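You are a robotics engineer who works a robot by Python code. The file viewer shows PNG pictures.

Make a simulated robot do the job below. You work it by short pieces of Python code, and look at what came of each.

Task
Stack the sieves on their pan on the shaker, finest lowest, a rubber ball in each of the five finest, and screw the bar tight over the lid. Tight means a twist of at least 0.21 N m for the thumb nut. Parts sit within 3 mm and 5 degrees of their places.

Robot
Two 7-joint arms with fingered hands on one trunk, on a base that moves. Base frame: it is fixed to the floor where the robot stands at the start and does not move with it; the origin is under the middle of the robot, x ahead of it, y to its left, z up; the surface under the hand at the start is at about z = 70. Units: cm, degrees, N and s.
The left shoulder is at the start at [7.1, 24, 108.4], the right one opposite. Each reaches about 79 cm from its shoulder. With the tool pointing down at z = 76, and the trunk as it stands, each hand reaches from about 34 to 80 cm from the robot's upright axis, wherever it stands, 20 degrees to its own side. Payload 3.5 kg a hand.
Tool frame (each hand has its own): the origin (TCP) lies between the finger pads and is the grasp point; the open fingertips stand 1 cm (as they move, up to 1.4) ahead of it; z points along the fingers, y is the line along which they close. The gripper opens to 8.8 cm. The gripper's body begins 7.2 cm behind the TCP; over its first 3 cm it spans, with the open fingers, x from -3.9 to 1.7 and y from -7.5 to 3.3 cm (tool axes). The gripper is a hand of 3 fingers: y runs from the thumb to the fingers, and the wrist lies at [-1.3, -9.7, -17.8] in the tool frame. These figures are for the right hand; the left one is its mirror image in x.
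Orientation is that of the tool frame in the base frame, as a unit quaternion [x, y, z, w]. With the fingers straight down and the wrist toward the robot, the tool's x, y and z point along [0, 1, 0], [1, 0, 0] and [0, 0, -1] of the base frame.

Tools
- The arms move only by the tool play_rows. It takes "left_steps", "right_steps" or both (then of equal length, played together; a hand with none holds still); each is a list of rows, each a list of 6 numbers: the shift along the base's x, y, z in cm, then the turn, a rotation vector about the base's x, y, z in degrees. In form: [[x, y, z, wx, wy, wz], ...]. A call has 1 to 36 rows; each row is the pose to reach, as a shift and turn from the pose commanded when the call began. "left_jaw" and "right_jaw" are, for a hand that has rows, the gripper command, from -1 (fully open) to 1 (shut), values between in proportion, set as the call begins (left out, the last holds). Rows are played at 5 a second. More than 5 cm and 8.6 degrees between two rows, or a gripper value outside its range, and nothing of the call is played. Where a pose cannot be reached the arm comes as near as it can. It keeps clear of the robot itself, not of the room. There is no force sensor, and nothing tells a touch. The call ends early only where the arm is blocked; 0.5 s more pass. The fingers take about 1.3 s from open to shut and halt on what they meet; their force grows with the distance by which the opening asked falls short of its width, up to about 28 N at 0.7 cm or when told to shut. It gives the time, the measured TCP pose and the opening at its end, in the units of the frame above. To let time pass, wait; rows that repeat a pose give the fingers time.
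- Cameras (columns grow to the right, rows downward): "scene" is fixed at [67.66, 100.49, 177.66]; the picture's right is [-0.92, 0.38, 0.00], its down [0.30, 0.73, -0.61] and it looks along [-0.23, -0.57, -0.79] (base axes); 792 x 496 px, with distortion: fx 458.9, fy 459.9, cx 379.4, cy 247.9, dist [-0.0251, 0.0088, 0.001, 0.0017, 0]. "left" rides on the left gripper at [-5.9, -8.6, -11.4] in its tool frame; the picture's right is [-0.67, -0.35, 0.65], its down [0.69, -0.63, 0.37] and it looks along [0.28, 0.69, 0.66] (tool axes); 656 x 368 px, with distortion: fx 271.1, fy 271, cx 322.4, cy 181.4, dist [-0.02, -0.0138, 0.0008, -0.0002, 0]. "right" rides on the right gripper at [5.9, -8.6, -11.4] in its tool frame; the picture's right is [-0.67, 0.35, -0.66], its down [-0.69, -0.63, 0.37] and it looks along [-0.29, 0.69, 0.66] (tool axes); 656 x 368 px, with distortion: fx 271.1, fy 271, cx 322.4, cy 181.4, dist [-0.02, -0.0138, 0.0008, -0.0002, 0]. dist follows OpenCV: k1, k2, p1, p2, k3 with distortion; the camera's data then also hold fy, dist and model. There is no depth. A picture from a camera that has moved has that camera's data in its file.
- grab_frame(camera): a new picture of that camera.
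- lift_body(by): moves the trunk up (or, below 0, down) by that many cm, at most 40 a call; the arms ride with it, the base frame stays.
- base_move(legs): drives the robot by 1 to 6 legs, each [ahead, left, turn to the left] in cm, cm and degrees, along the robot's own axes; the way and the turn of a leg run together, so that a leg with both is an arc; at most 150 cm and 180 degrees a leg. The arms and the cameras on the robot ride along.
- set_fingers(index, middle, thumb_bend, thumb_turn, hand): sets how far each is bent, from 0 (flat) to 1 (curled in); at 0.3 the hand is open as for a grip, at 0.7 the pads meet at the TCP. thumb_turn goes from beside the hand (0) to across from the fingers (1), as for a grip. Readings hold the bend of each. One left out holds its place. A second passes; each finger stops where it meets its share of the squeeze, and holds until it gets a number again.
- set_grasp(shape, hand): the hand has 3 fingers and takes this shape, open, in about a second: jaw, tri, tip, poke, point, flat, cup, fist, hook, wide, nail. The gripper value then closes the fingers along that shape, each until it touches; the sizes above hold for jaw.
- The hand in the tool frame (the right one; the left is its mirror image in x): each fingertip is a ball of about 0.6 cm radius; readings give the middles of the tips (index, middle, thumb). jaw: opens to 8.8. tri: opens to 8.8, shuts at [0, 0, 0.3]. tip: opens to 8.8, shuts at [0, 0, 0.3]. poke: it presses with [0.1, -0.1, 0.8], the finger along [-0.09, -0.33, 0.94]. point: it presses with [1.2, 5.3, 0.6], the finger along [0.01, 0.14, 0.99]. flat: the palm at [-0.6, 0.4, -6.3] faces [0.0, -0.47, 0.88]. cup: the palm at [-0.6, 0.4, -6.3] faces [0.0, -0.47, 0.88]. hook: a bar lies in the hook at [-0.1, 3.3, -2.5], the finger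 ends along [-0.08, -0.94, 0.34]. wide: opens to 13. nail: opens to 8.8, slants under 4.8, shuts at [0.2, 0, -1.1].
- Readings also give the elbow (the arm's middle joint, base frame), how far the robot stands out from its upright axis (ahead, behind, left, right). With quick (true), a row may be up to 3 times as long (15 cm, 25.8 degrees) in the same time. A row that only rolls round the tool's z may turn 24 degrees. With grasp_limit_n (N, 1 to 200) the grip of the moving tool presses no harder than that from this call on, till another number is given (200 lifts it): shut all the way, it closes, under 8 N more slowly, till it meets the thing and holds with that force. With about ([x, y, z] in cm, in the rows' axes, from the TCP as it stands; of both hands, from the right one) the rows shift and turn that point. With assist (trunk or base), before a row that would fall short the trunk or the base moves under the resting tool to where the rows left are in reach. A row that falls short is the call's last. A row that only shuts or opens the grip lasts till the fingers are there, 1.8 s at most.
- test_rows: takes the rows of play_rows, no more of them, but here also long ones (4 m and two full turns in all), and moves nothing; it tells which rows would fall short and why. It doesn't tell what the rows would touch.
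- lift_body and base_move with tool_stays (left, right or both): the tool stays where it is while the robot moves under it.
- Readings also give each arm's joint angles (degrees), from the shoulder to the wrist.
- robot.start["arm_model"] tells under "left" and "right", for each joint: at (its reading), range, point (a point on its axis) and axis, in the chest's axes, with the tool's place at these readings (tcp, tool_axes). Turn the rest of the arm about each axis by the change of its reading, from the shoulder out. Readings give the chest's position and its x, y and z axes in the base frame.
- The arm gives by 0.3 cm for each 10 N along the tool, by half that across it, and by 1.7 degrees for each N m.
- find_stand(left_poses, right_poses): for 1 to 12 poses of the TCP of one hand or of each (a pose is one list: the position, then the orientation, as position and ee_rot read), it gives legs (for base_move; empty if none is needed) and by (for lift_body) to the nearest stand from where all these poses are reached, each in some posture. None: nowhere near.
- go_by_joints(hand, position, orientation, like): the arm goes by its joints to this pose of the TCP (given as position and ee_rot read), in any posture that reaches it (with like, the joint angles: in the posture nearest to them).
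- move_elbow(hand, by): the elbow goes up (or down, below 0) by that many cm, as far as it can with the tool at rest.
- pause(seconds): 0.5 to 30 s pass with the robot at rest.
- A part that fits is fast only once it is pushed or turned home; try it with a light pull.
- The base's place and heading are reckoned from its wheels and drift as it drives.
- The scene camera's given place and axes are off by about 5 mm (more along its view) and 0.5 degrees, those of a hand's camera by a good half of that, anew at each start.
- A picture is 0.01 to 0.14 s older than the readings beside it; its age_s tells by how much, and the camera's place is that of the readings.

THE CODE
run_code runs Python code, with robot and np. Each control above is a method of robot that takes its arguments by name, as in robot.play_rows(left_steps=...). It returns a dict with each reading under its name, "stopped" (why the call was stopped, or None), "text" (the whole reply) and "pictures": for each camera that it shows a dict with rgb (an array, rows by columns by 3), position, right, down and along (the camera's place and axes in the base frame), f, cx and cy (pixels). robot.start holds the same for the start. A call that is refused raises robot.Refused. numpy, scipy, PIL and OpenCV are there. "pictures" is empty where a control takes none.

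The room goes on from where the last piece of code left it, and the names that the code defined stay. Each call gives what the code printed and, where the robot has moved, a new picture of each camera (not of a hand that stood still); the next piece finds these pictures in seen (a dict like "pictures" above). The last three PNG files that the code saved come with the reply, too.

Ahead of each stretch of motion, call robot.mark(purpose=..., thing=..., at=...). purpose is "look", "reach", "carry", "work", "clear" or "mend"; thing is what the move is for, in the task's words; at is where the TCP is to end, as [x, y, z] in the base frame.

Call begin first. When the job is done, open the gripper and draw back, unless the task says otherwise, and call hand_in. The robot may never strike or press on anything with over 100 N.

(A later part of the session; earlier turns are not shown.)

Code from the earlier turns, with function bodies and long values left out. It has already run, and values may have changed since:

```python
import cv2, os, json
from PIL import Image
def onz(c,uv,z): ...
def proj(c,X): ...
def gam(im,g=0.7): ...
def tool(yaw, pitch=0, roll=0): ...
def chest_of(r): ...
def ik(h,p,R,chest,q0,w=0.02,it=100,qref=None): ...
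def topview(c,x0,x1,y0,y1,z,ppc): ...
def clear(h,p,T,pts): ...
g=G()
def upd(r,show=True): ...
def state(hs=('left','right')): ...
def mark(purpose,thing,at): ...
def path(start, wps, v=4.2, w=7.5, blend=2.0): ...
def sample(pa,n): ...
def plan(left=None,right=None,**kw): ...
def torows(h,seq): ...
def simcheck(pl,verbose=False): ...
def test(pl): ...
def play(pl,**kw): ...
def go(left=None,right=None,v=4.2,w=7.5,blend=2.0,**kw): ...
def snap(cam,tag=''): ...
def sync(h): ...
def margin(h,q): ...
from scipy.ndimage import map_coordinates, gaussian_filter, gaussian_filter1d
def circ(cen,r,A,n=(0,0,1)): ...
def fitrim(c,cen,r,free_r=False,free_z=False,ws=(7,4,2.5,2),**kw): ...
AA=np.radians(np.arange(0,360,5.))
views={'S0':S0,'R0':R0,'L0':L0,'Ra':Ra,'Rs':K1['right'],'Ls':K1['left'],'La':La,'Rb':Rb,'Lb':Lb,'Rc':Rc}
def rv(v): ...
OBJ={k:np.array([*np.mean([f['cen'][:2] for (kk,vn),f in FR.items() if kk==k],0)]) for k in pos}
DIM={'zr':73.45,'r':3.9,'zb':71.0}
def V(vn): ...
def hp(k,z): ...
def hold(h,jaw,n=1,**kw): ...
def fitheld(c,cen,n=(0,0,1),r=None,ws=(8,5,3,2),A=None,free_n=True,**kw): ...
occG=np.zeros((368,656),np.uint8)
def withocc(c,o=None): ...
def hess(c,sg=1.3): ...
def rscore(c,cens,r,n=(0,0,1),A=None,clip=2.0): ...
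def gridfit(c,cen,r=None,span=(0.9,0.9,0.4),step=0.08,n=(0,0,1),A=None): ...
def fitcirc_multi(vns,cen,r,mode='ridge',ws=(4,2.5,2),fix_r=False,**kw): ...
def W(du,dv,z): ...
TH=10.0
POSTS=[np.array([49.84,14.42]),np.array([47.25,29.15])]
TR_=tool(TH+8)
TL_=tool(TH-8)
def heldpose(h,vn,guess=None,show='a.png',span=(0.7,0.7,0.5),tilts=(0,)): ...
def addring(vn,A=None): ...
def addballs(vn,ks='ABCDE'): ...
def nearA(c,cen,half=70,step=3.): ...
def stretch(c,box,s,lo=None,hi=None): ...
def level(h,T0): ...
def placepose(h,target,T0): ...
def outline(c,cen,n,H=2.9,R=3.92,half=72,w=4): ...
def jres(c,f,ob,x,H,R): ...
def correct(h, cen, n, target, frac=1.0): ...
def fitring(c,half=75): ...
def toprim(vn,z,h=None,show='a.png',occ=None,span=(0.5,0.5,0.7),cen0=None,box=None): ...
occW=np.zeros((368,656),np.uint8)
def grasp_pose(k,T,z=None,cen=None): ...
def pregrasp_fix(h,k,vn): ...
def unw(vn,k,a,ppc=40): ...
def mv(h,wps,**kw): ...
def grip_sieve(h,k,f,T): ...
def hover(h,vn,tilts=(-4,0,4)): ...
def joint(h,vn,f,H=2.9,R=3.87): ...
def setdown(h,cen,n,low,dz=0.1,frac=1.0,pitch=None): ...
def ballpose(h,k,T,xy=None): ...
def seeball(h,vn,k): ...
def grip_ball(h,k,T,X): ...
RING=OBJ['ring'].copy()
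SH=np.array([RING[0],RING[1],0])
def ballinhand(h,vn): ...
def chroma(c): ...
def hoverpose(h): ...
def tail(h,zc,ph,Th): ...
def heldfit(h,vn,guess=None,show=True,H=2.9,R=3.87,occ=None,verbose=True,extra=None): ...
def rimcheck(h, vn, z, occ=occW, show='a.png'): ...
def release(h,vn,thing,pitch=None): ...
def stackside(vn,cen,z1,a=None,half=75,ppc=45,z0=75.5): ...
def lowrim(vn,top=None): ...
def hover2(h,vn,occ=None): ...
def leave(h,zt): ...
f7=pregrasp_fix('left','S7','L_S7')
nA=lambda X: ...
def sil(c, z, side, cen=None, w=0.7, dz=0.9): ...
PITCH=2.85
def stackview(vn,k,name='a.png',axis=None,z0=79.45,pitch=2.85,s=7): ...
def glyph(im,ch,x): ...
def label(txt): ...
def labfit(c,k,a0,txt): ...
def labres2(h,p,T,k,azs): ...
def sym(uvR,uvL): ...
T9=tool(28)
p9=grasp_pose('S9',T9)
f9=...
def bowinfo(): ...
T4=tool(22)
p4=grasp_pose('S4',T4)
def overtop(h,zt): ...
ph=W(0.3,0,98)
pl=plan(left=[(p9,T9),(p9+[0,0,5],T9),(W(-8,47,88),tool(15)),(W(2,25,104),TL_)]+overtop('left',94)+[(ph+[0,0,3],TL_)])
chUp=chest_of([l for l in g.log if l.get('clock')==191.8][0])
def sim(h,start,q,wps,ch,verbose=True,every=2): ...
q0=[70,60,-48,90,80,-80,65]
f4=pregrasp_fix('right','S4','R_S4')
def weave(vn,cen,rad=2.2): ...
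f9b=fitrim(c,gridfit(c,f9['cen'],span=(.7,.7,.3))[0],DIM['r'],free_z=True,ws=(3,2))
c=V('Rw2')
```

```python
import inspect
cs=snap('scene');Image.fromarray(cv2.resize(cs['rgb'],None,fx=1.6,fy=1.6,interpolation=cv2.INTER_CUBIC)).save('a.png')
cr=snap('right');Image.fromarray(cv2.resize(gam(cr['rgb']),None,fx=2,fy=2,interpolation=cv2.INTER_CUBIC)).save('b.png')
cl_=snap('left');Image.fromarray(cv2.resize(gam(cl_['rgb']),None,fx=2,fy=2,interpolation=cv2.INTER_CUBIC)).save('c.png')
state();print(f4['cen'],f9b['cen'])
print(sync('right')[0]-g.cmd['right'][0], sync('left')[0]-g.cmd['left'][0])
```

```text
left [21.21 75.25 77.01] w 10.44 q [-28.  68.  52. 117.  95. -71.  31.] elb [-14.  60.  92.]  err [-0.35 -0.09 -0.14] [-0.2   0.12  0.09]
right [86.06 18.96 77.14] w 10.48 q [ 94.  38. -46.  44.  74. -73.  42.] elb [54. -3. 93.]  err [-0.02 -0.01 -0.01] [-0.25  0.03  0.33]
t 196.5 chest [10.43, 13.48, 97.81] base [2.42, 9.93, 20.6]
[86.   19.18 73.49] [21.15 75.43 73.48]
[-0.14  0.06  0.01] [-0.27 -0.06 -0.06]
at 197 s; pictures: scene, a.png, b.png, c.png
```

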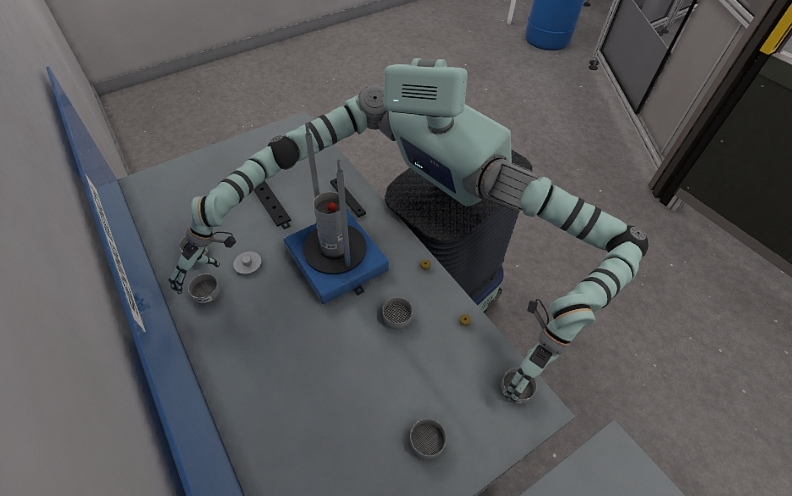

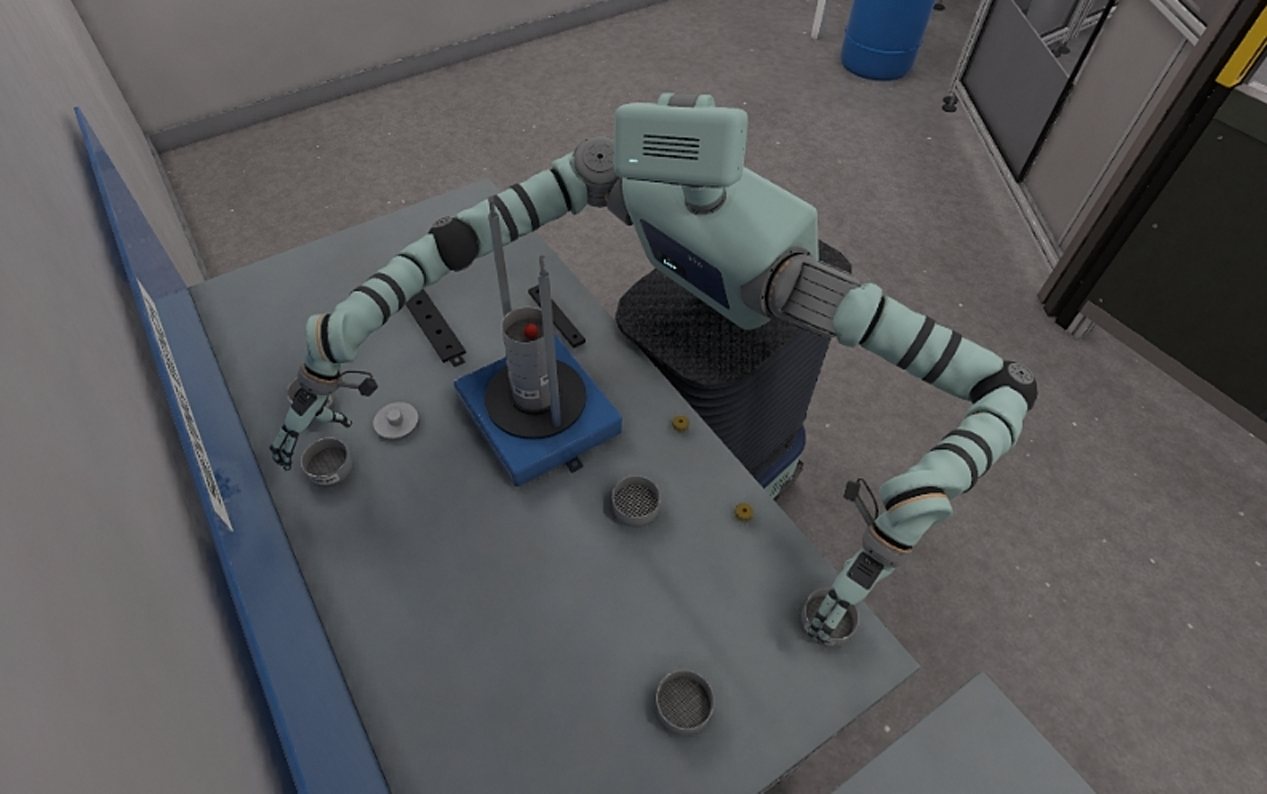

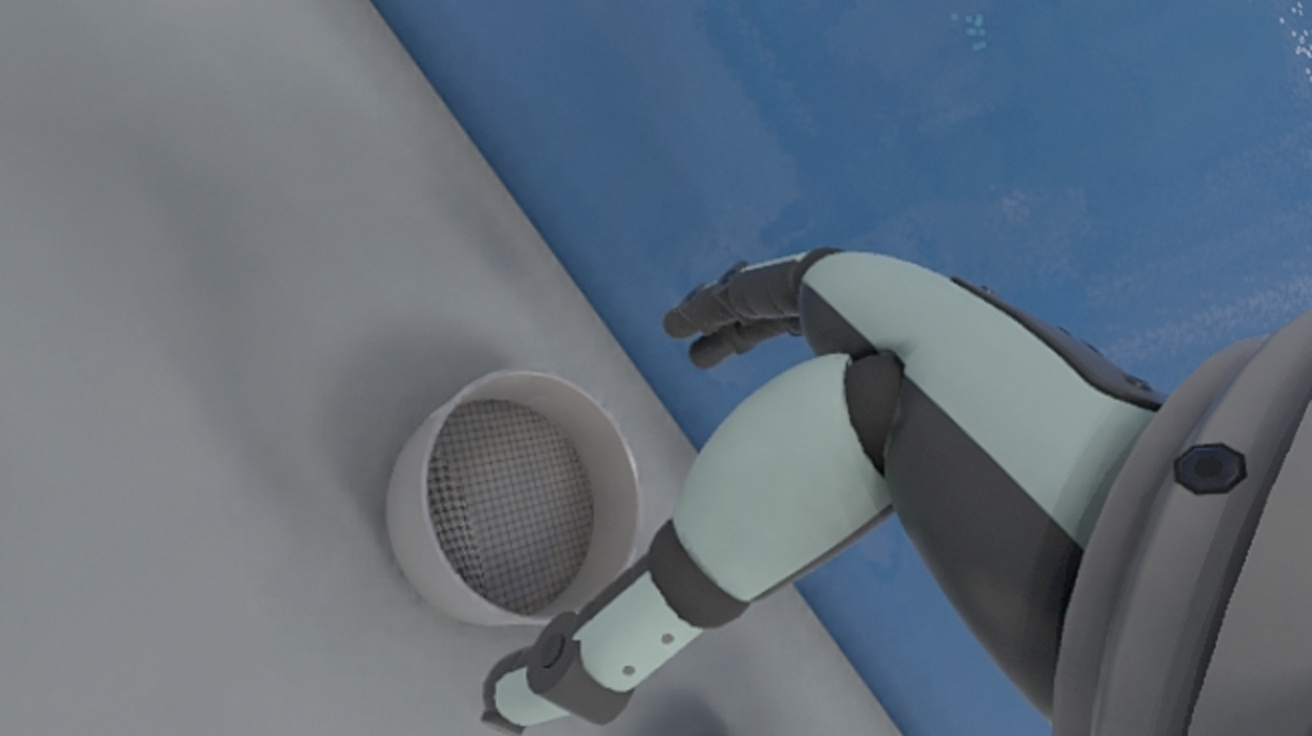

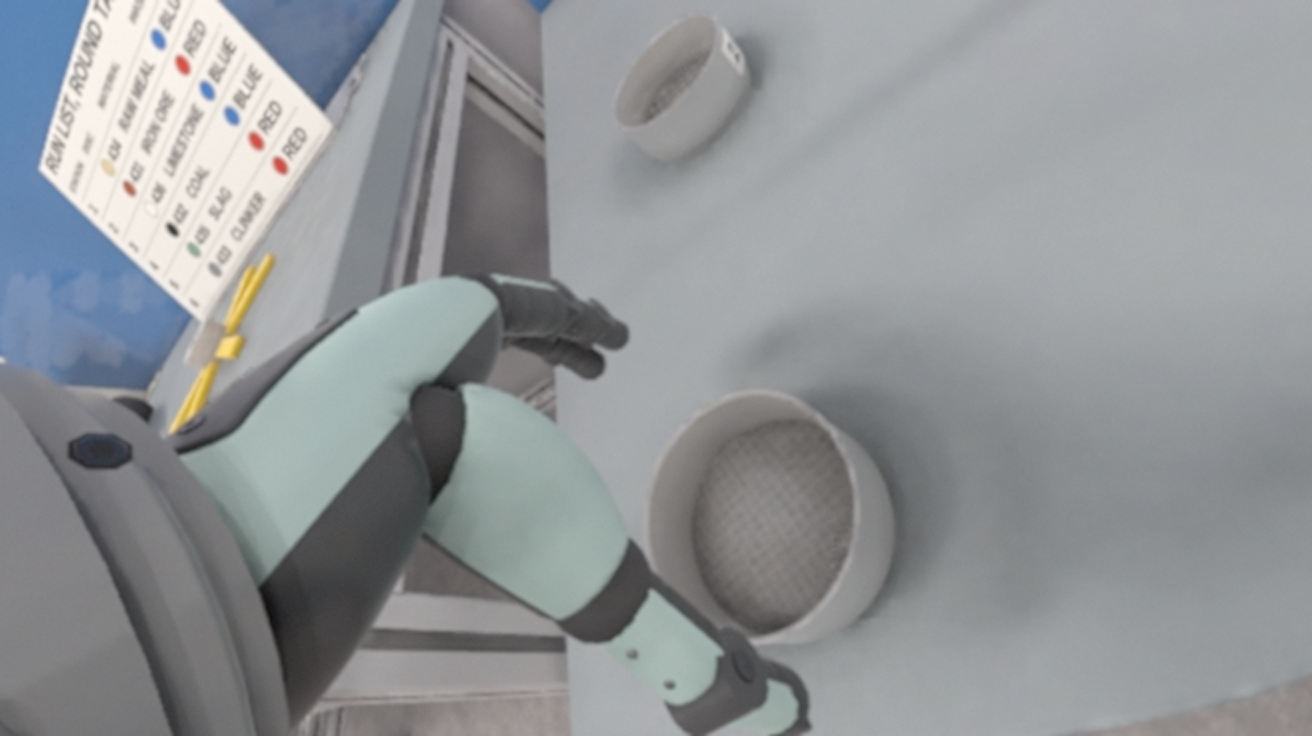

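```python
lab={'S1':'63','S5':'90','S2':'125','S8':'250','S7':'355','S4':'?','S9':'710','S3':'1mm','S10':'2mm','S6':'4mm'}
c=V('S0');tiles=[]
for k,t in lab.items():
    x,y=OBJ[k];im=topview(c,x-5,x+5,y-5,y+5,71.0,24)
    # mean brightness of the visible mesh part (far half)
    d=np.array([x,y])-c['position'][:2];d/=np.linalg.norm(d)
    P=np.array([[x+d[0]*1.3+a,y+d[1]*1.3+b,70.9] for a in np.linspace(-1.2,1.2,9) for b in np.linspace(-1.2,1.2,9)])
    uv=proj(c,P);v=map_coordinates(c['rgb'].mean(2),[uv[:,1],uv[:,0]],order=1)
    Pt=circ(np.r_[x,y,70.05],7.5,np.radians(np.arange(0,360,10.)));uv=proj(c,Pt);vt=np.median(map_coordinates(c['rgb'].mean(2),[uv[:,1],uv[:,0]],order=1))
    print(k,t,'mesh %.1f sd %.1f table %.1f ratio %.2f'%(v.mean(),v.std(),vt,v.mean()/vt))
    im=np.ascontiguousarray(gam(im));cv2.putText(im,k+' '+t,(5,20),0,0.7,(255,255,0),2);tiles.append(im[:240,:240])
Image.fromarray(np.vstack([np.hstack(tiles[:5]),np.hstack(tiles[5:])])).save('a.png')
tiles=[]
for vn,cen in [('R_S1',np.r_[OBJ['S1'],70.9]),('R_S2',np.r_[OBJ['S2'],70.9]),('R_S4',np.r_[86.0,19.18,70.9]),('Rw2',np.r_[OBJ['S3'],70.9]),('Rw2',np.r_[OBJ['S4'],70.9]),('B3b',np.r_[48.7,21.7,85.5])]:
    c=V(vn);u=proj(c,cen[None])[0].astype(int);x0=max(u[0]-65,0);y0=max(u[1]-65,0)
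    im=np.zeros((130,130,3),np.uint8);p=c['rgb'][y0:y0+130,x0:x0+130];im[:p.shape[0],:p.shape[1]]=p
    im=cv2.resize(gam(im),None,fx=3,fy=3,interpolation=cv2.INTER_CUBIC);cv2.putText(im,vn,(5,20),0,0.7,(255,255,0),2);tiles.append(im)
Image.fromarray(np.vstack([np.hstack(tiles[:3]),np.hstack(tiles[3:])])).save('b.png')
```

```text
S1 63 mesh 71.6 sd 12.7 table 100.9 ratio 0.71
S5 90 mesh 75.7 sd 4.7 table 90.0 ratio 0.84
S2 125 mesh 67.3 sd 8.5 table 90.7 ratio 0.74
S8 250 mesh 74.4 sd 5.7 table 98.9 ratio 0.75
S7 355 mesh 53.8 sd 5.4 table 92.1 ratio 0.58
S4 ? mesh 50.6 sd 6.5 table 89.7 ratio 0.56
S9 710 mesh 65.2 sd 5.7 table 100.4 ratio 0.65
S3 1mm mesh 57.0 sd 8.2 table 96.3 ratio 0.59
S10 2mm mesh 61.5 sd 6.0 table 97.0 ratio 0.63
S6 4mm mesh 61.6 sd 10.8 table 94.3 ratio 0.65
at 197 s; pictures: a.png, b.png
```

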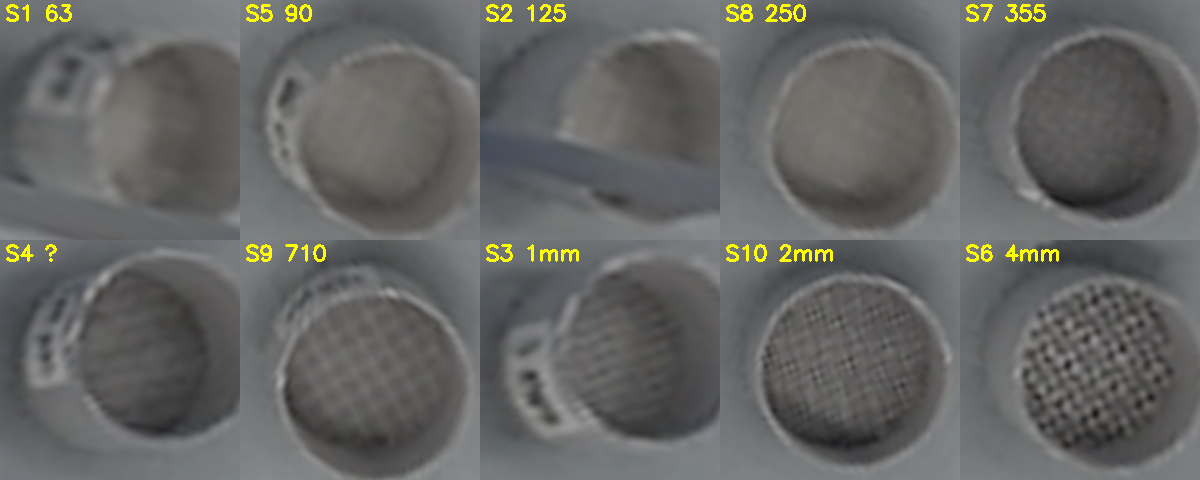

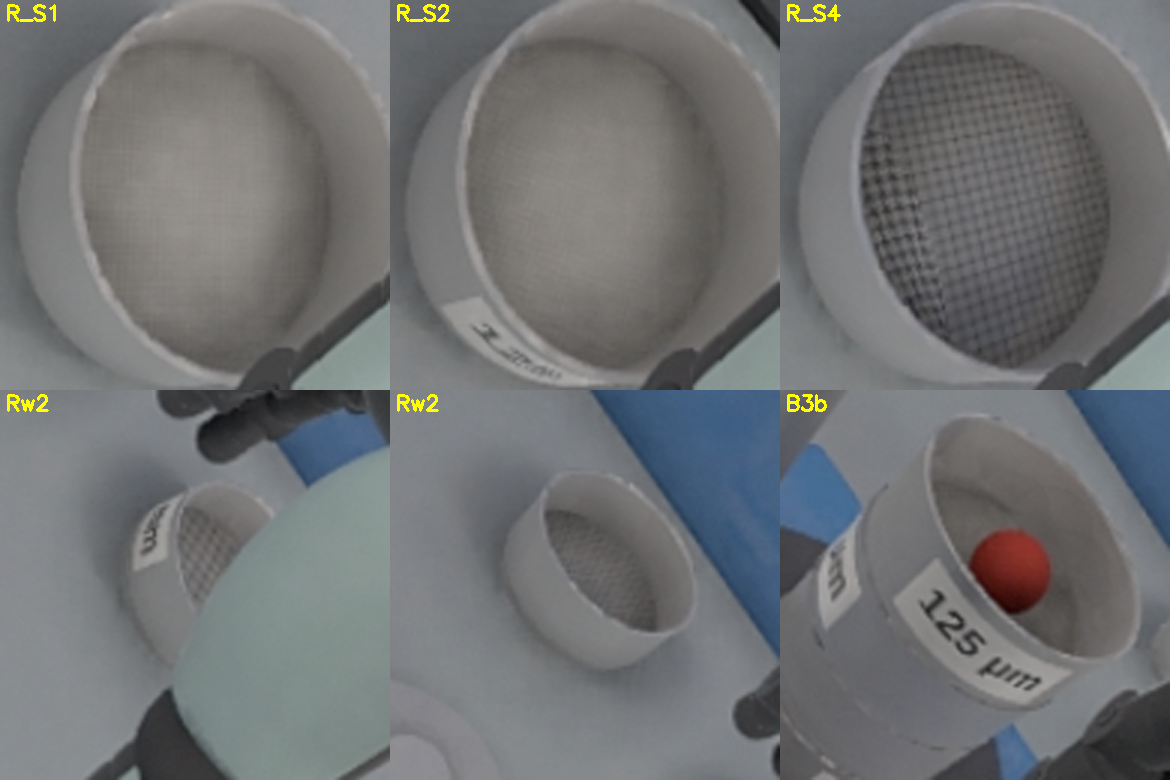

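```python
T4=tool(22);p4=grasp_pose('S4',T4,cen=np.r_[f4['cen'][:2],73.56])
mark('reach','500 µm sieve',p4)
go(right=[(p4,T4)],v=2.0,blend=1.5);hold('right',1,grasp_limit_n=10);state(['right'])
pl=plan(right=[(p4+[0,0,4],None,2.5),(W(20,-18,84),tool(TH+12))]);simcheck(pl);print(test(pl))
```

```text
right w 7.9 [[0.52, 4.38, 0.28], [-0.86, 4.24, 0.33], [0.02, -5.07, -0.01]] [0.35, 0.37, 0.0, 0.99] t 199.5
right [86.04 19.35 72.64] w 7.9 q [ 92.  35. -46.  38.  70. -66.  38.] elb [54. -2. 91.]  err [-0.23  0.06  0.03] [-0.28  0.19  0.33]
t 199.5 chest [10.38, 13.4, 97.83] base [2.42, 9.93, 20.6]
right rows 9 post clr 8.0@0 zmin 71.8 err 0.0 margin 33 q [ 76.  73. -37. 106.  90. -93.  74.] elb [ 50. -22.  95.]
True
at 200 s; pictures: scene, right
```

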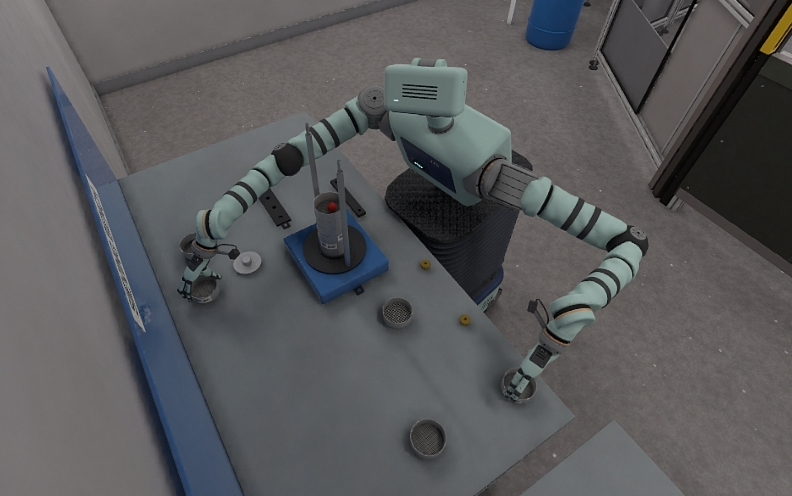

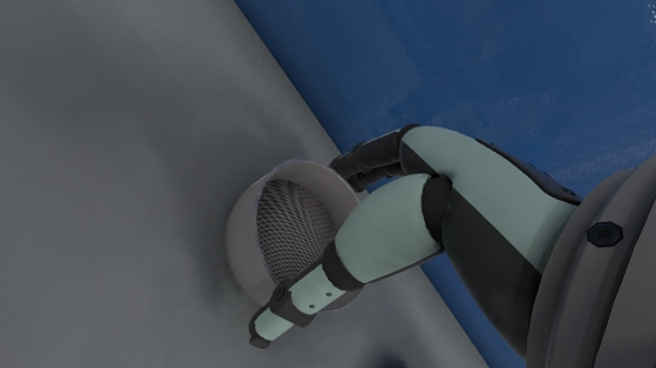

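```python
ph,Th,zc=hoverpose('right');mark('carry','500 µm sieve',ph-[0,0,2.2])
mv('right',[(p4+[0,0,4],None,2.5),(W(20,-18,84),tool(TH+12))])
views['Rw3']=snap('right','Rw3');state()
r=upd(robot.lift_body(by=10,tool_stays='left'));print(r['text'][:600]);state();bowinfo()
print(sync('right')[0],sync('left')[0]-g.cmd['left'][0])
```

```text
right rows 9 post clr 8.0@0 zmin 71.8 err 0.0 margin 33 q [ 76.  73. -37. 106.  90. -93.  74.] elb [ 50. -22.  95.]
left [21.25 75.23 77.01] w 10.44 q [-29.  68.  53. 117.  96. -71.  31.] elb [-14.  60.  92.]  err [-0.31 -0.11 -0.14] [-0.1   0.06  0.09]
right [71.14  7.42 84.21] w 7.78 q [ 78.  76. -40. 107.  91. -92.  75.] elb [ 50. -23.  96.]  err [-0.28  0.05  0.21] [-0.25  0.03  0.33]
t 201.9 chest [10.64, 13.5, 97.47] base [2.42, 9.93, 20.6]
clock: 204.0
left_position: [21.26, 75.41, 76.85]
left_ee_rot: [0.514, 0.857, -0.001, 0.0]
left_width: 10.44
left_shape: wide
left_bend: [0.24, 0.25, 0.0, 1.0]
left_fingertips: [[-0.49, 5.8, -0.33], [0.89, 5.77, -0.11], [-0.05, -5.91, -0.29]]
left_joint angles: [-14.2, 64.4, 19.6, 104.1, 77.1, -60.0, 26.2]
left_elbow: [-14.28, 59.48, 97.26]
right_position: [71.33, 7.43, 93.83]
right_ee_rot: [0.557, 0.831, -0.002, 0.001]
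right_width: 7.32
right_shape: wide
right_bend: [0.38, 0.39, 0.36, 0.98]
right_fingertips: [[0.44, 4.09, 0.35], [-0.91, 3.96, 0.35], [-0.09, -4.6, 0.18]]
right_joint angles: [7
left [21.26 75.41 76.85] w 10.44 q [-14.  64.  20. 104.  77. -60.  26.] elb [-14.  59.  97.]  err [-0.3   0.07 -0.3 ] [-0.1   0.06  0.09]
right [71.33  7.43 93.83] w 7.32 q [ 72.  66. -46.  94.  86. -86.  67.] elb [ 47. -21. 107.]  err [-0.09  0.06  9.83] [-0.25  0.03  0.33]
t 204.0 chest [5.85, 11.77, 109.27] base [2.42, 9.93, 20.6]
bow 12.2 head [ 13.93  14.85 135.02] clr [29.2, 29.5] R shoulder [ 17.76  -9.38 108.6 ]
[71.27  7.5  94.  ] [-0.27 -0.06 -0.06]
at 204 s; pictures: scene, right
```

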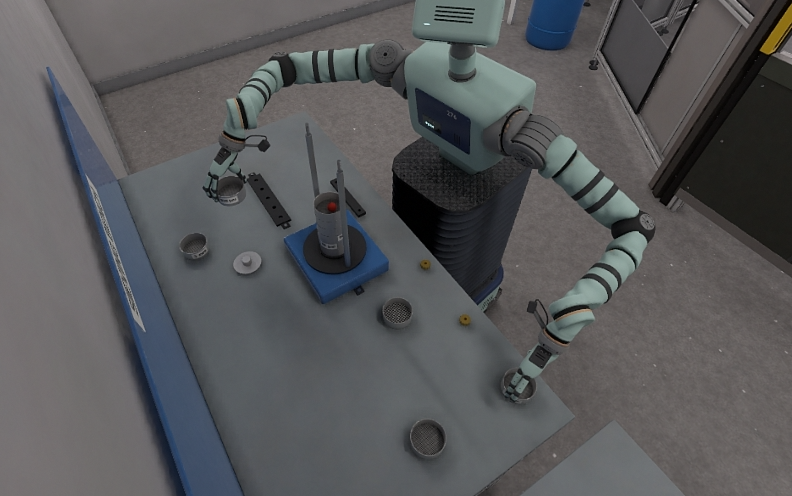

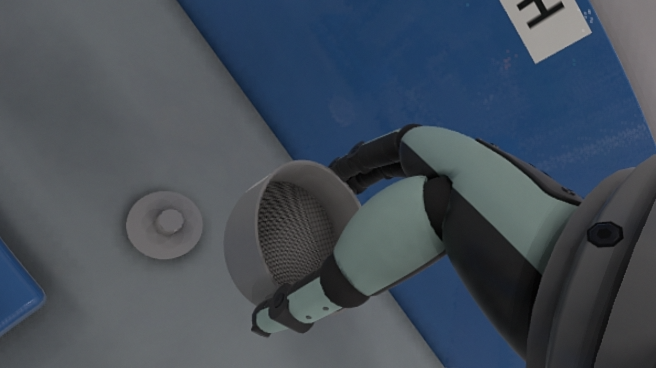

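```python
g.cmd['right']=(sync('right')[0],g.cmd['right'][1]);g.cmd['left']=(sync('left')[0],g.cmd['left'][1])
views['Rw4']=snap('right','Rw4')
tips=np.array(g.last['right_fingertips']);gy=np.mean(tips[:2,1])-4.35
cen,n=heldfit('right','Rw4',guess=[0,gy,-0.85])
held4=g.held['right']
ph,Th,zc=hoverpose('right');print(ph)
wps=[(W(8,-18,106),TR_)]+overtop('right',0)+[(ph,Th,3)]
pl=plan(right=wps);simcheck(pl,True);print(test(pl))
```

```text
heldfit Rw4 tool [-0.   -0.33 -1.09] [-2.96  0.49] world [71.03  7.28 95.  ] [ 1.58 -2.38] foot [70.93  7.42 91.61] n [27, 33, 25] med 0.22 [60, 60, 60, 60, 60, 59, 54]
[48.96 21.82 97.95]
[70.6  7.4 94.7] [ 73.  66. -46.  95.  86. -87.  69.] [ 47. -21. 107.] [ 7.9 93.4] 0.0
[68.4  7.  96.9] [ 74.  70. -46. 101.  90. -91.  74.] [ 47. -22. 109.] [ 6.1 95.6] 0.0
[65.5  6.4 99.9] [ 77.  74. -45. 108.  95. -96.  81.] [ 46. -24. 111.] [ 4.1 98.6] 0.0
[ 62.6   5.9 102.9] [  81.   78.  -45.  113.  102. -101.   87.] [ 45. -25. 113.] [  2.9 101.6] 0.0
[ 60.    5.6 105.8] [  85.   80.  -45.  117.  109. -106.   93.] [ 44. -25. 115.] [  3.8 104.5] 0.0
[ 57.6   5.9 109.2] [  92.   81.  -46.  119.  116. -112.   98.] [ 44. -25. 117.] [  6.3 105.9] 0.0
[ 55.3   6.6 112.6] [ 100.   80.  -47.  119.  124. -118.  104.] [ 44. -24. 119.] [  7.5 106.6] 0.0
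[ 53.2   8.  115.6] [ 109.   78.  -50.  117.  131. -124.  110.] [ 44. -22. 121.] [  6.6 107.2] 0.0
[ 51.3  10.8 117.4] [ 116.   73.  -54.  115.  135. -128.  117.] [ 45. -19. 123.] [  5.5 107.8] 0.0
[ 49.9  14.6 118.2] [ 121.   66.  -57.  112.  136. -129.  122.] [ 45. -16. 125.] [  5.  108.3] 0.0
[ 49.2  18.4 117.8] [ 123.   59.  -60.  108.  134. -129.  125.] [ 46. -12. 126.] [  5.6 108.5] 0.0
[ 48.7  20.9 115.7] [ 122.   55.  -61.  108.  130. -128.  127.] [ 46. -10. 125.] [  6.2 108.3] 0.0
[ 48.7  21.7 112.7] [ 118.   53.  -62.  111.  126. -126.  129.] [ 47.  -9. 123.] [  6.3 107.9] 0.0
[ 48.7  21.7 109.7] [ 114.   53.  -62.  115.  122. -124.  131.] [ 48.  -9. 122.] [  4.4 107.4] 0.0
[ 48.8  21.7 106.8] [ 111.   53.  -63.  118.  118. -123.  132.] [ 49.  -9. 120.] [  3.3 105.5] 0.0
[ 48.8  21.8 103.8] [ 107.   52.  -64.  120.  113. -121.  133.] [ 49.  -9. 118.] [  2.1 102.5] 0.0
[ 48.9  21.8 100.8] [ 103.   51.  -65.  122.  108. -120.  134.] [ 50.  -9. 116.] [ 1.9 99.5] 0.0
[48.9 21.8 98.6] [ 100.   50.  -66.  123.  104. -120.  135.] [ 50.  -9. 114.] [ 1.8 97.3] 0.0
[49.  21.8 97.9] [  99.   50.  -67.  123.  103. -119.  135.] [ 50.  -9. 114.] [ 1.6 96.6] 0.0
right rows 19 post clr 1.6@18 zmin 93.4 err 0.0 margin 21 q [  99.   50.  -67.  123.  103. -119.  135.] elb [ 50.  -9. 114.]
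True
at 204 s; pictures: scene, a.png
```

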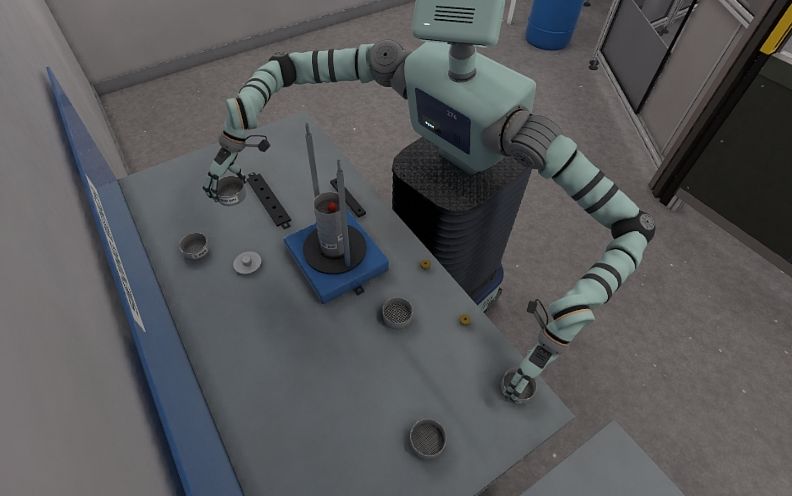

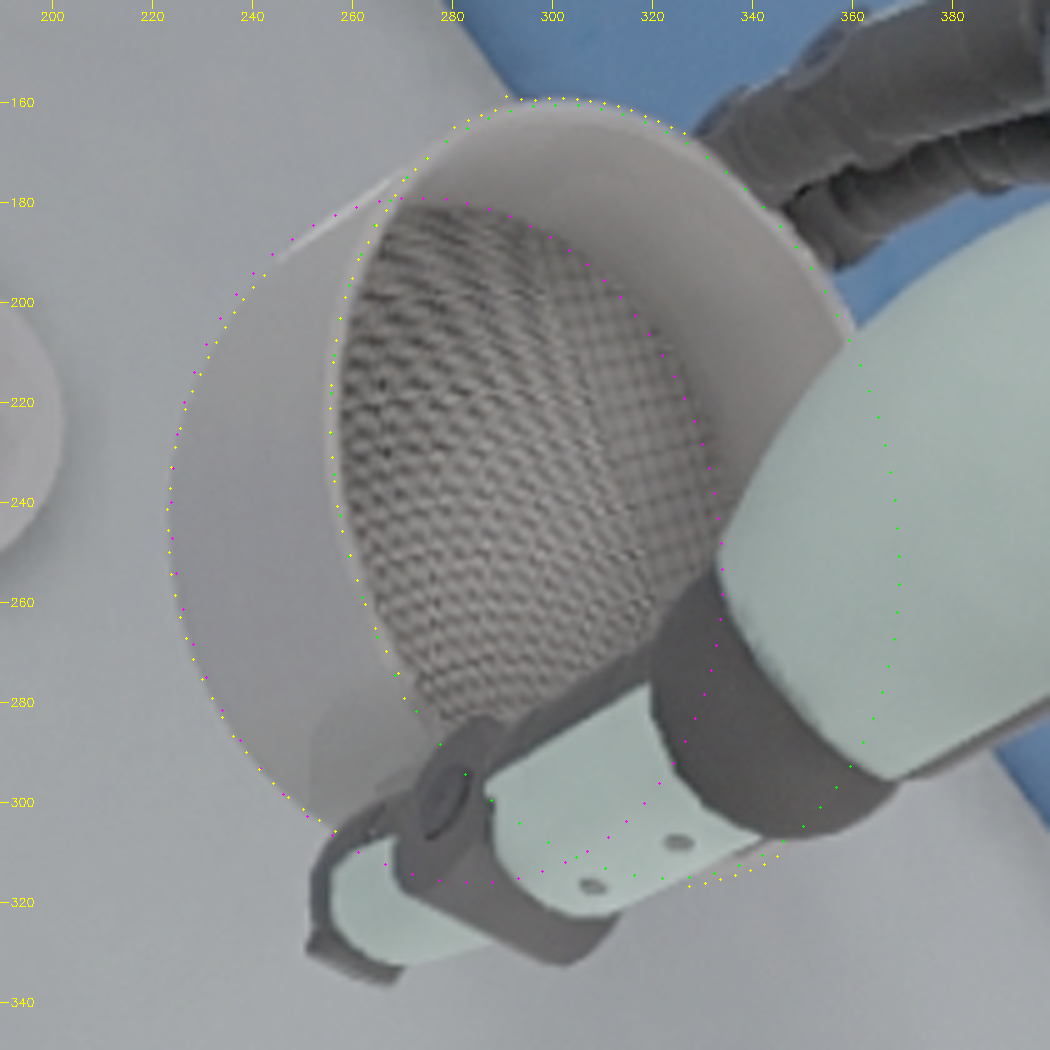

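```python
t=robot.test_rows(right_steps=torows('right',pl['right']));print(t['text']);print(t.keys())
# how did the real elbow differ from my simulated one in the last moves
for d in g.log[-4:]:print(d.get('right_position'),d.get('right_elbow'),d.get('right_joint angles'))
```

```text
every row is in reach
right fingertips at the last pose, as now bent (base frame): [[52.7, 23.5, 97.5], [53.1, 22.2, 97.6], [44.5, 20.2, 97.7]]
dict_keys(['stopped', 'text', 'every row is in reach', 'right fingertips at the last pose, as now bent (base frame)', 'pictures'])
[86.06, 19.35, 72.53] [53.5, -1.93, 91.18] [91.5, 34.8, -46.5, 38.3, 70.3, -65.9, 38.4]
[86.04, 19.35, 72.64] [53.61, -1.68, 91.37] [91.6, 34.8, -46.4, 38.2, 70.4, -66.1, 38.4]
[71.14, 7.42, 84.21] [49.75, -22.57, 95.94] [77.9, 75.5, -39.6, 107.0, 91.0, -92.4, 74.8]
[71.33, 7.43, 93.83] [46.86, -21.38, 107.11] [72.3, 65.8, -45.8, 94.0, 85.5, -85.9, 66.6]
at 204 s; pictures: scene
```

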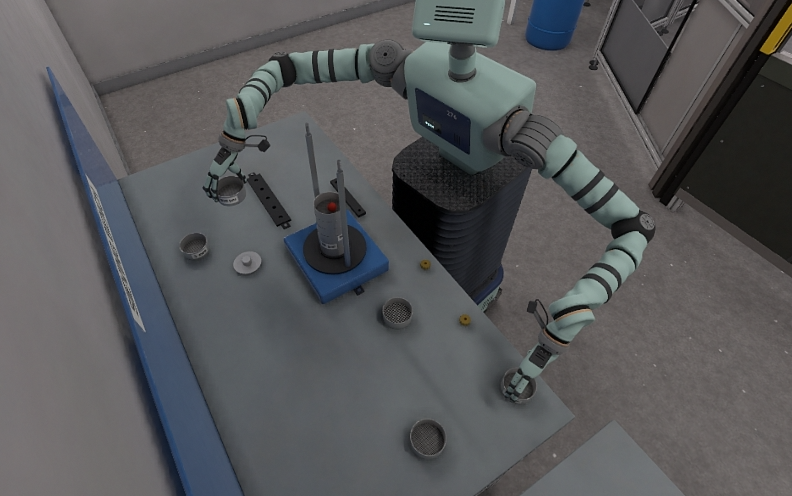

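```python
r=play(pl);state(['right'])
cen,n,low=hover2('right','H6')
views['S6h']=snap('scene','S6h')
```

```text
right [48.95 21.6  97.86] w 7.32 q [ 101.   51.  -68.  124.  103. -118.  135.] elb [ 50. -10. 115.]  err [-0.01 -0.22 -0.09] [-0.25  0.04 -0.02]
t 208.2 chest [5.82, 11.8, 109.29] base [2.42, 9.93, 20.6]
heldfit H6 tool [-0.01 -0.35 -1.07] [-3.9   1.13] world [48.63 21.56 99.  ] [ 2.31 -3.18] foot [48.5  21.75 95.61] n [27, 32, 24] med 0.24 [59, 59, 59, 59, 59, 59, 49]
tips [[0.44, 4.09, 0.35], [-0.91, 3.96, 0.35], [-0.06, -4.74, 0.24]] gy -0.32
H6 below [48.78 21.97 93.8 ] shift [0.1  0.24] 37 37
at 208 s; pictures: scene, right, a.png
```

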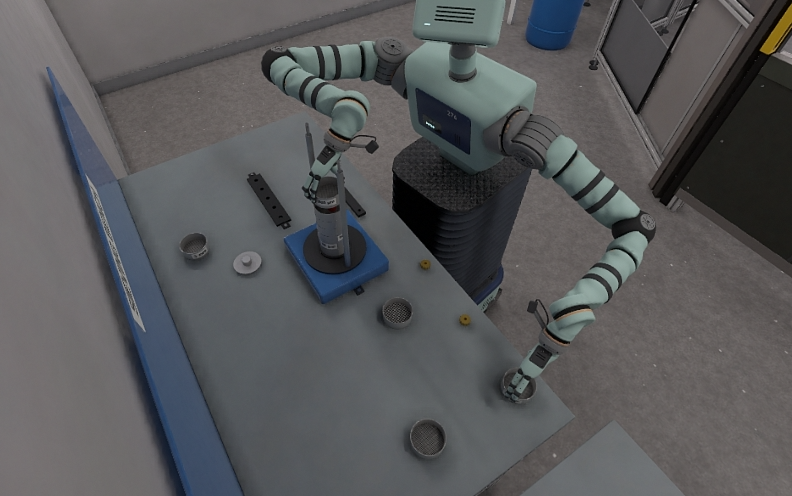

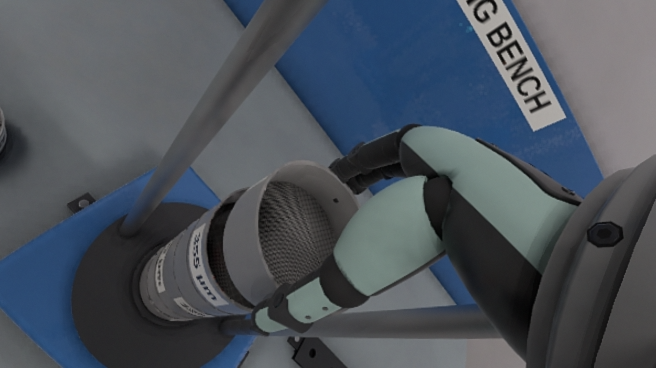

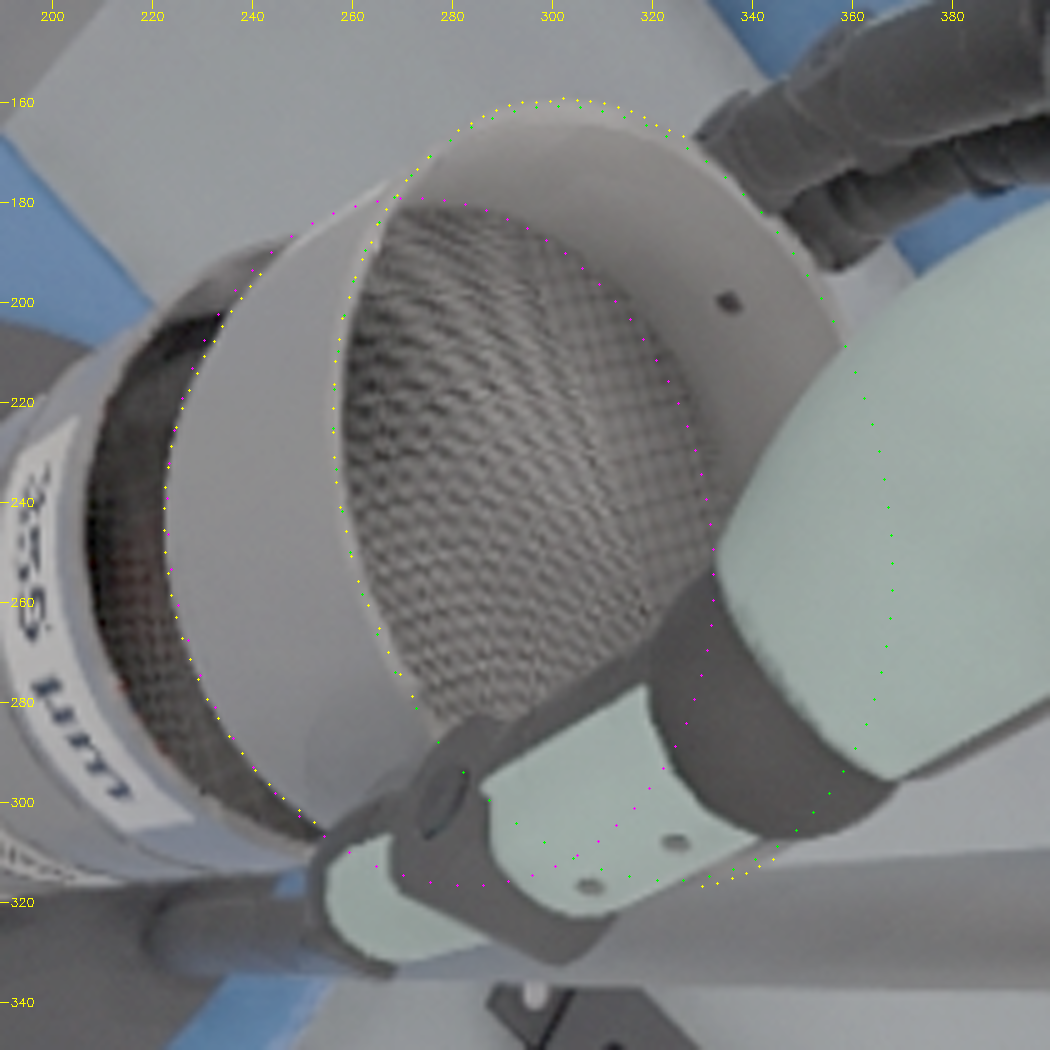

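```python
c=withocc(V('H6'));print(fitring(c))
stackview('H6',6,'a.png',axis=RING[:2]+[0.05,0.2])
c=V('S6h');u=proj(c,np.array([[48.6,21.6,97.5]]))[0].astype(int)
im=c['rgb'][u[1]-22:u[1]+22,u[0]-25:u[0]+25];Image.fromarray(cv2.resize(gam(im),None,fx=16,fy=16,interpolation=cv2.INTER_LANCZOS4)).save('b.png')
```

```text
(array([48.56, 21.85, 76.39]), array([4.48, 4.04]), 24, 40, np.float64(0.17783634351835143))
at 208 s; pictures: a.png, b.png
```

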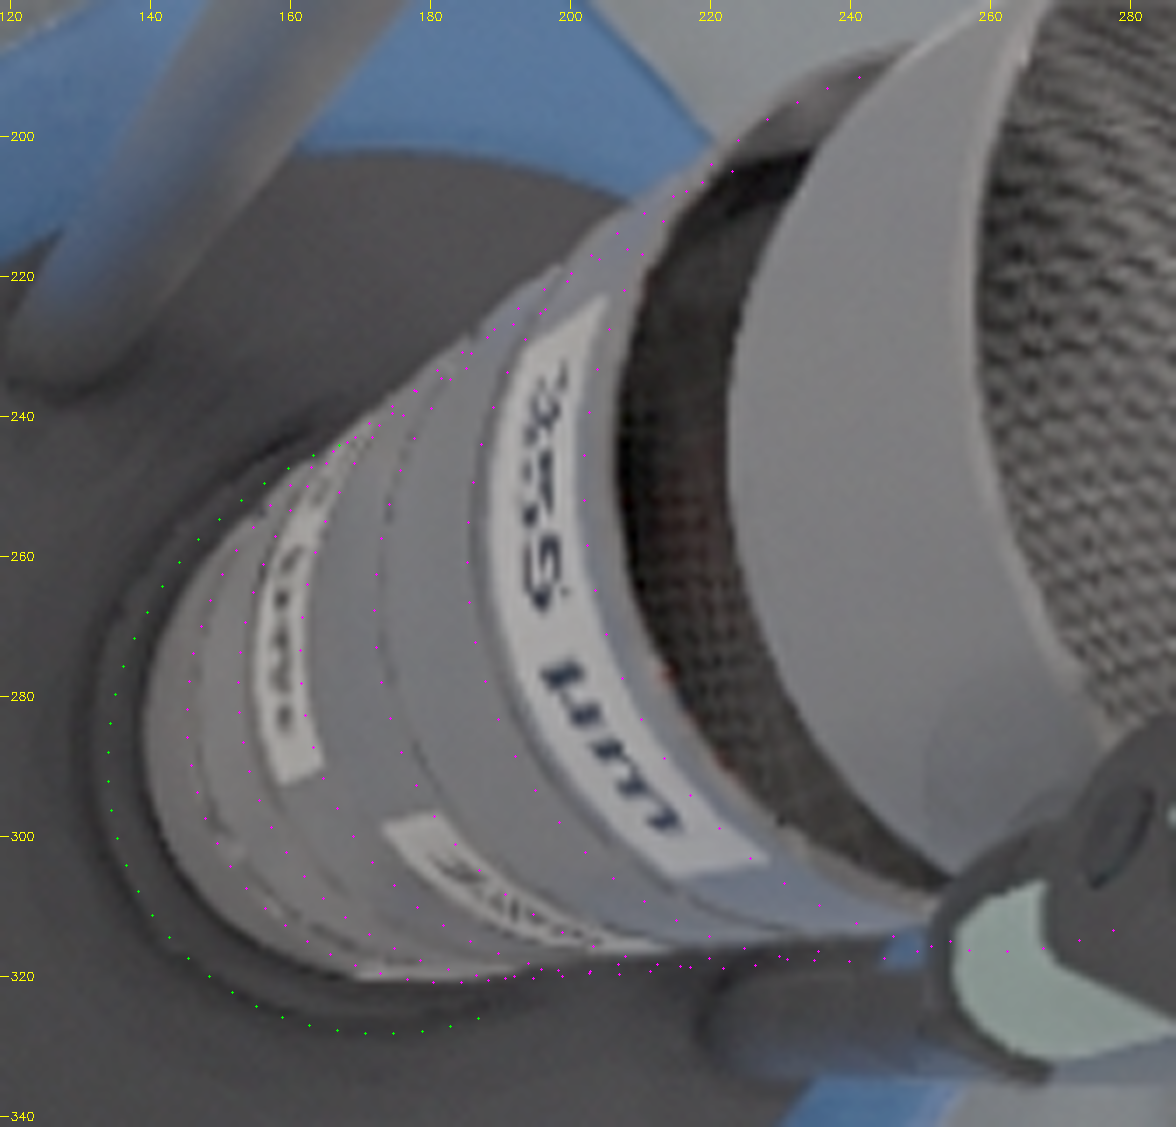

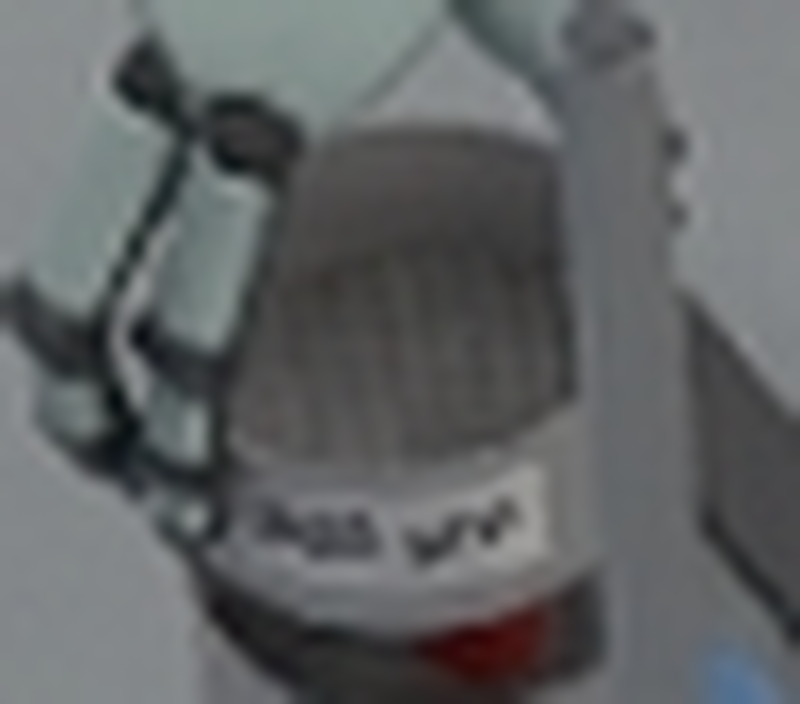

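```python
dfr=np.array([-0.03,0.22]);RING_old=RING.copy();RING=RING+np.r_[dfr,0];SH=SH+np.r_[dfr,0];POSTS=[p+dfr for p in POSTS]
g.top=np.array([48.76,21.95,93.85])
p,T=setdown('right',cen,n,np.array([48.68,21.91]),dz=0.08)
views['D6']=snap('right','D6');o=rimcheck('right','D6',g.top[2]+PITCH,occ=occG)
```

```text
right [49.02 22.07 95.83] w 7.31 q [ 101.   48.  -72.  123.  101. -120.  136.] elb [ 50.  -8. 114.]  err [-0.03 -0.04  0.1 ] [-0.1   0.16  0.32]
t 209.5 chest [5.8, 11.79, 109.3] base [2.42, 9.93, 20.6]
D6 level [48.73 21.97 96.92] 0.10 [31, 20] | free [48.71 21.97 96.92] [ 0.21 -0.41] 0.10 step [-0.03  0.02  3.07]
at 210 s; pictures: scene, right, a.png
```

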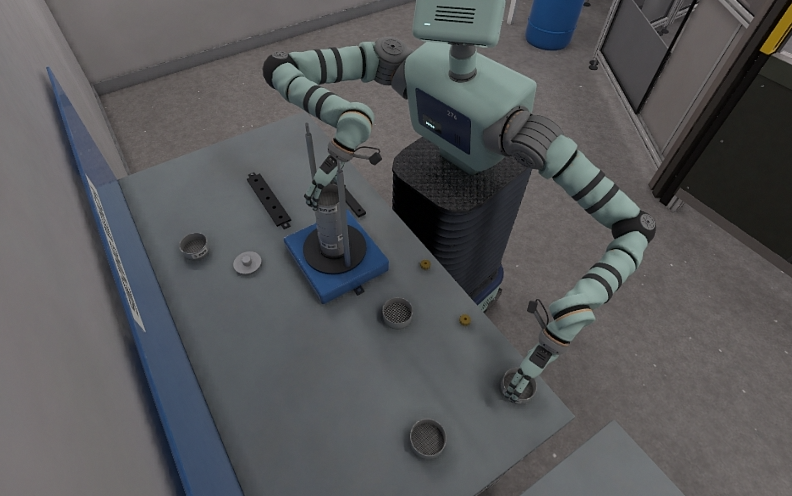

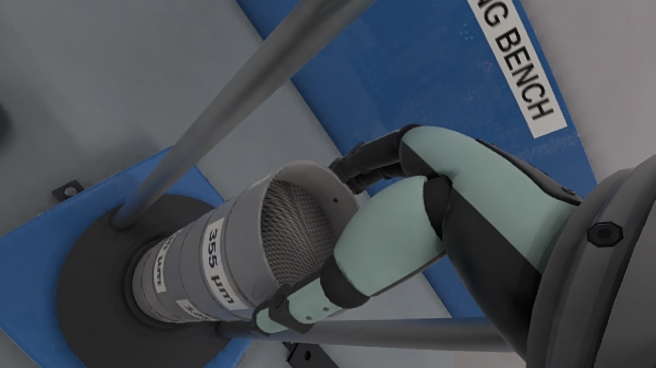

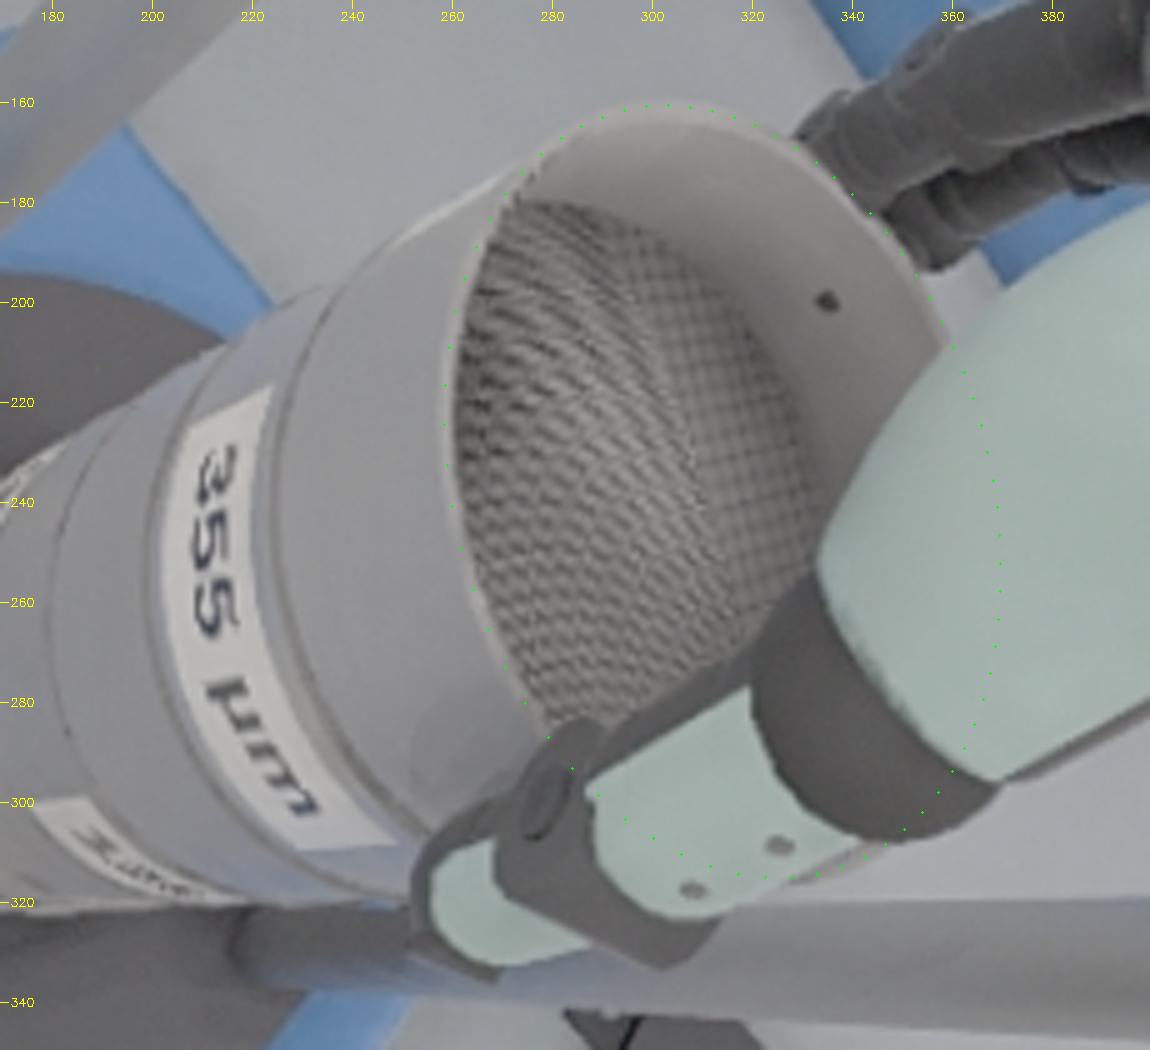

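```python
ok,o=release('right','E6','500 µm sieve');stackview('E6',7,'b.png')
```

```text
right w 10.61 [[0.42, 5.86, -0.36], [-0.84, 5.83, -0.18], [0.03, -5.95, -0.45]] [0.25, 0.25, 0.0, 1.0] t 211.1
E6 level [48.79 22.03 96.93] 0.12 [33, 15] | free [48.91 22.03 96.8 ] [-0.79 -0.42] 0.09 step [0.03 0.08 3.08]
ok True
at 211 s; pictures: scene, right, a.png, b.png
```

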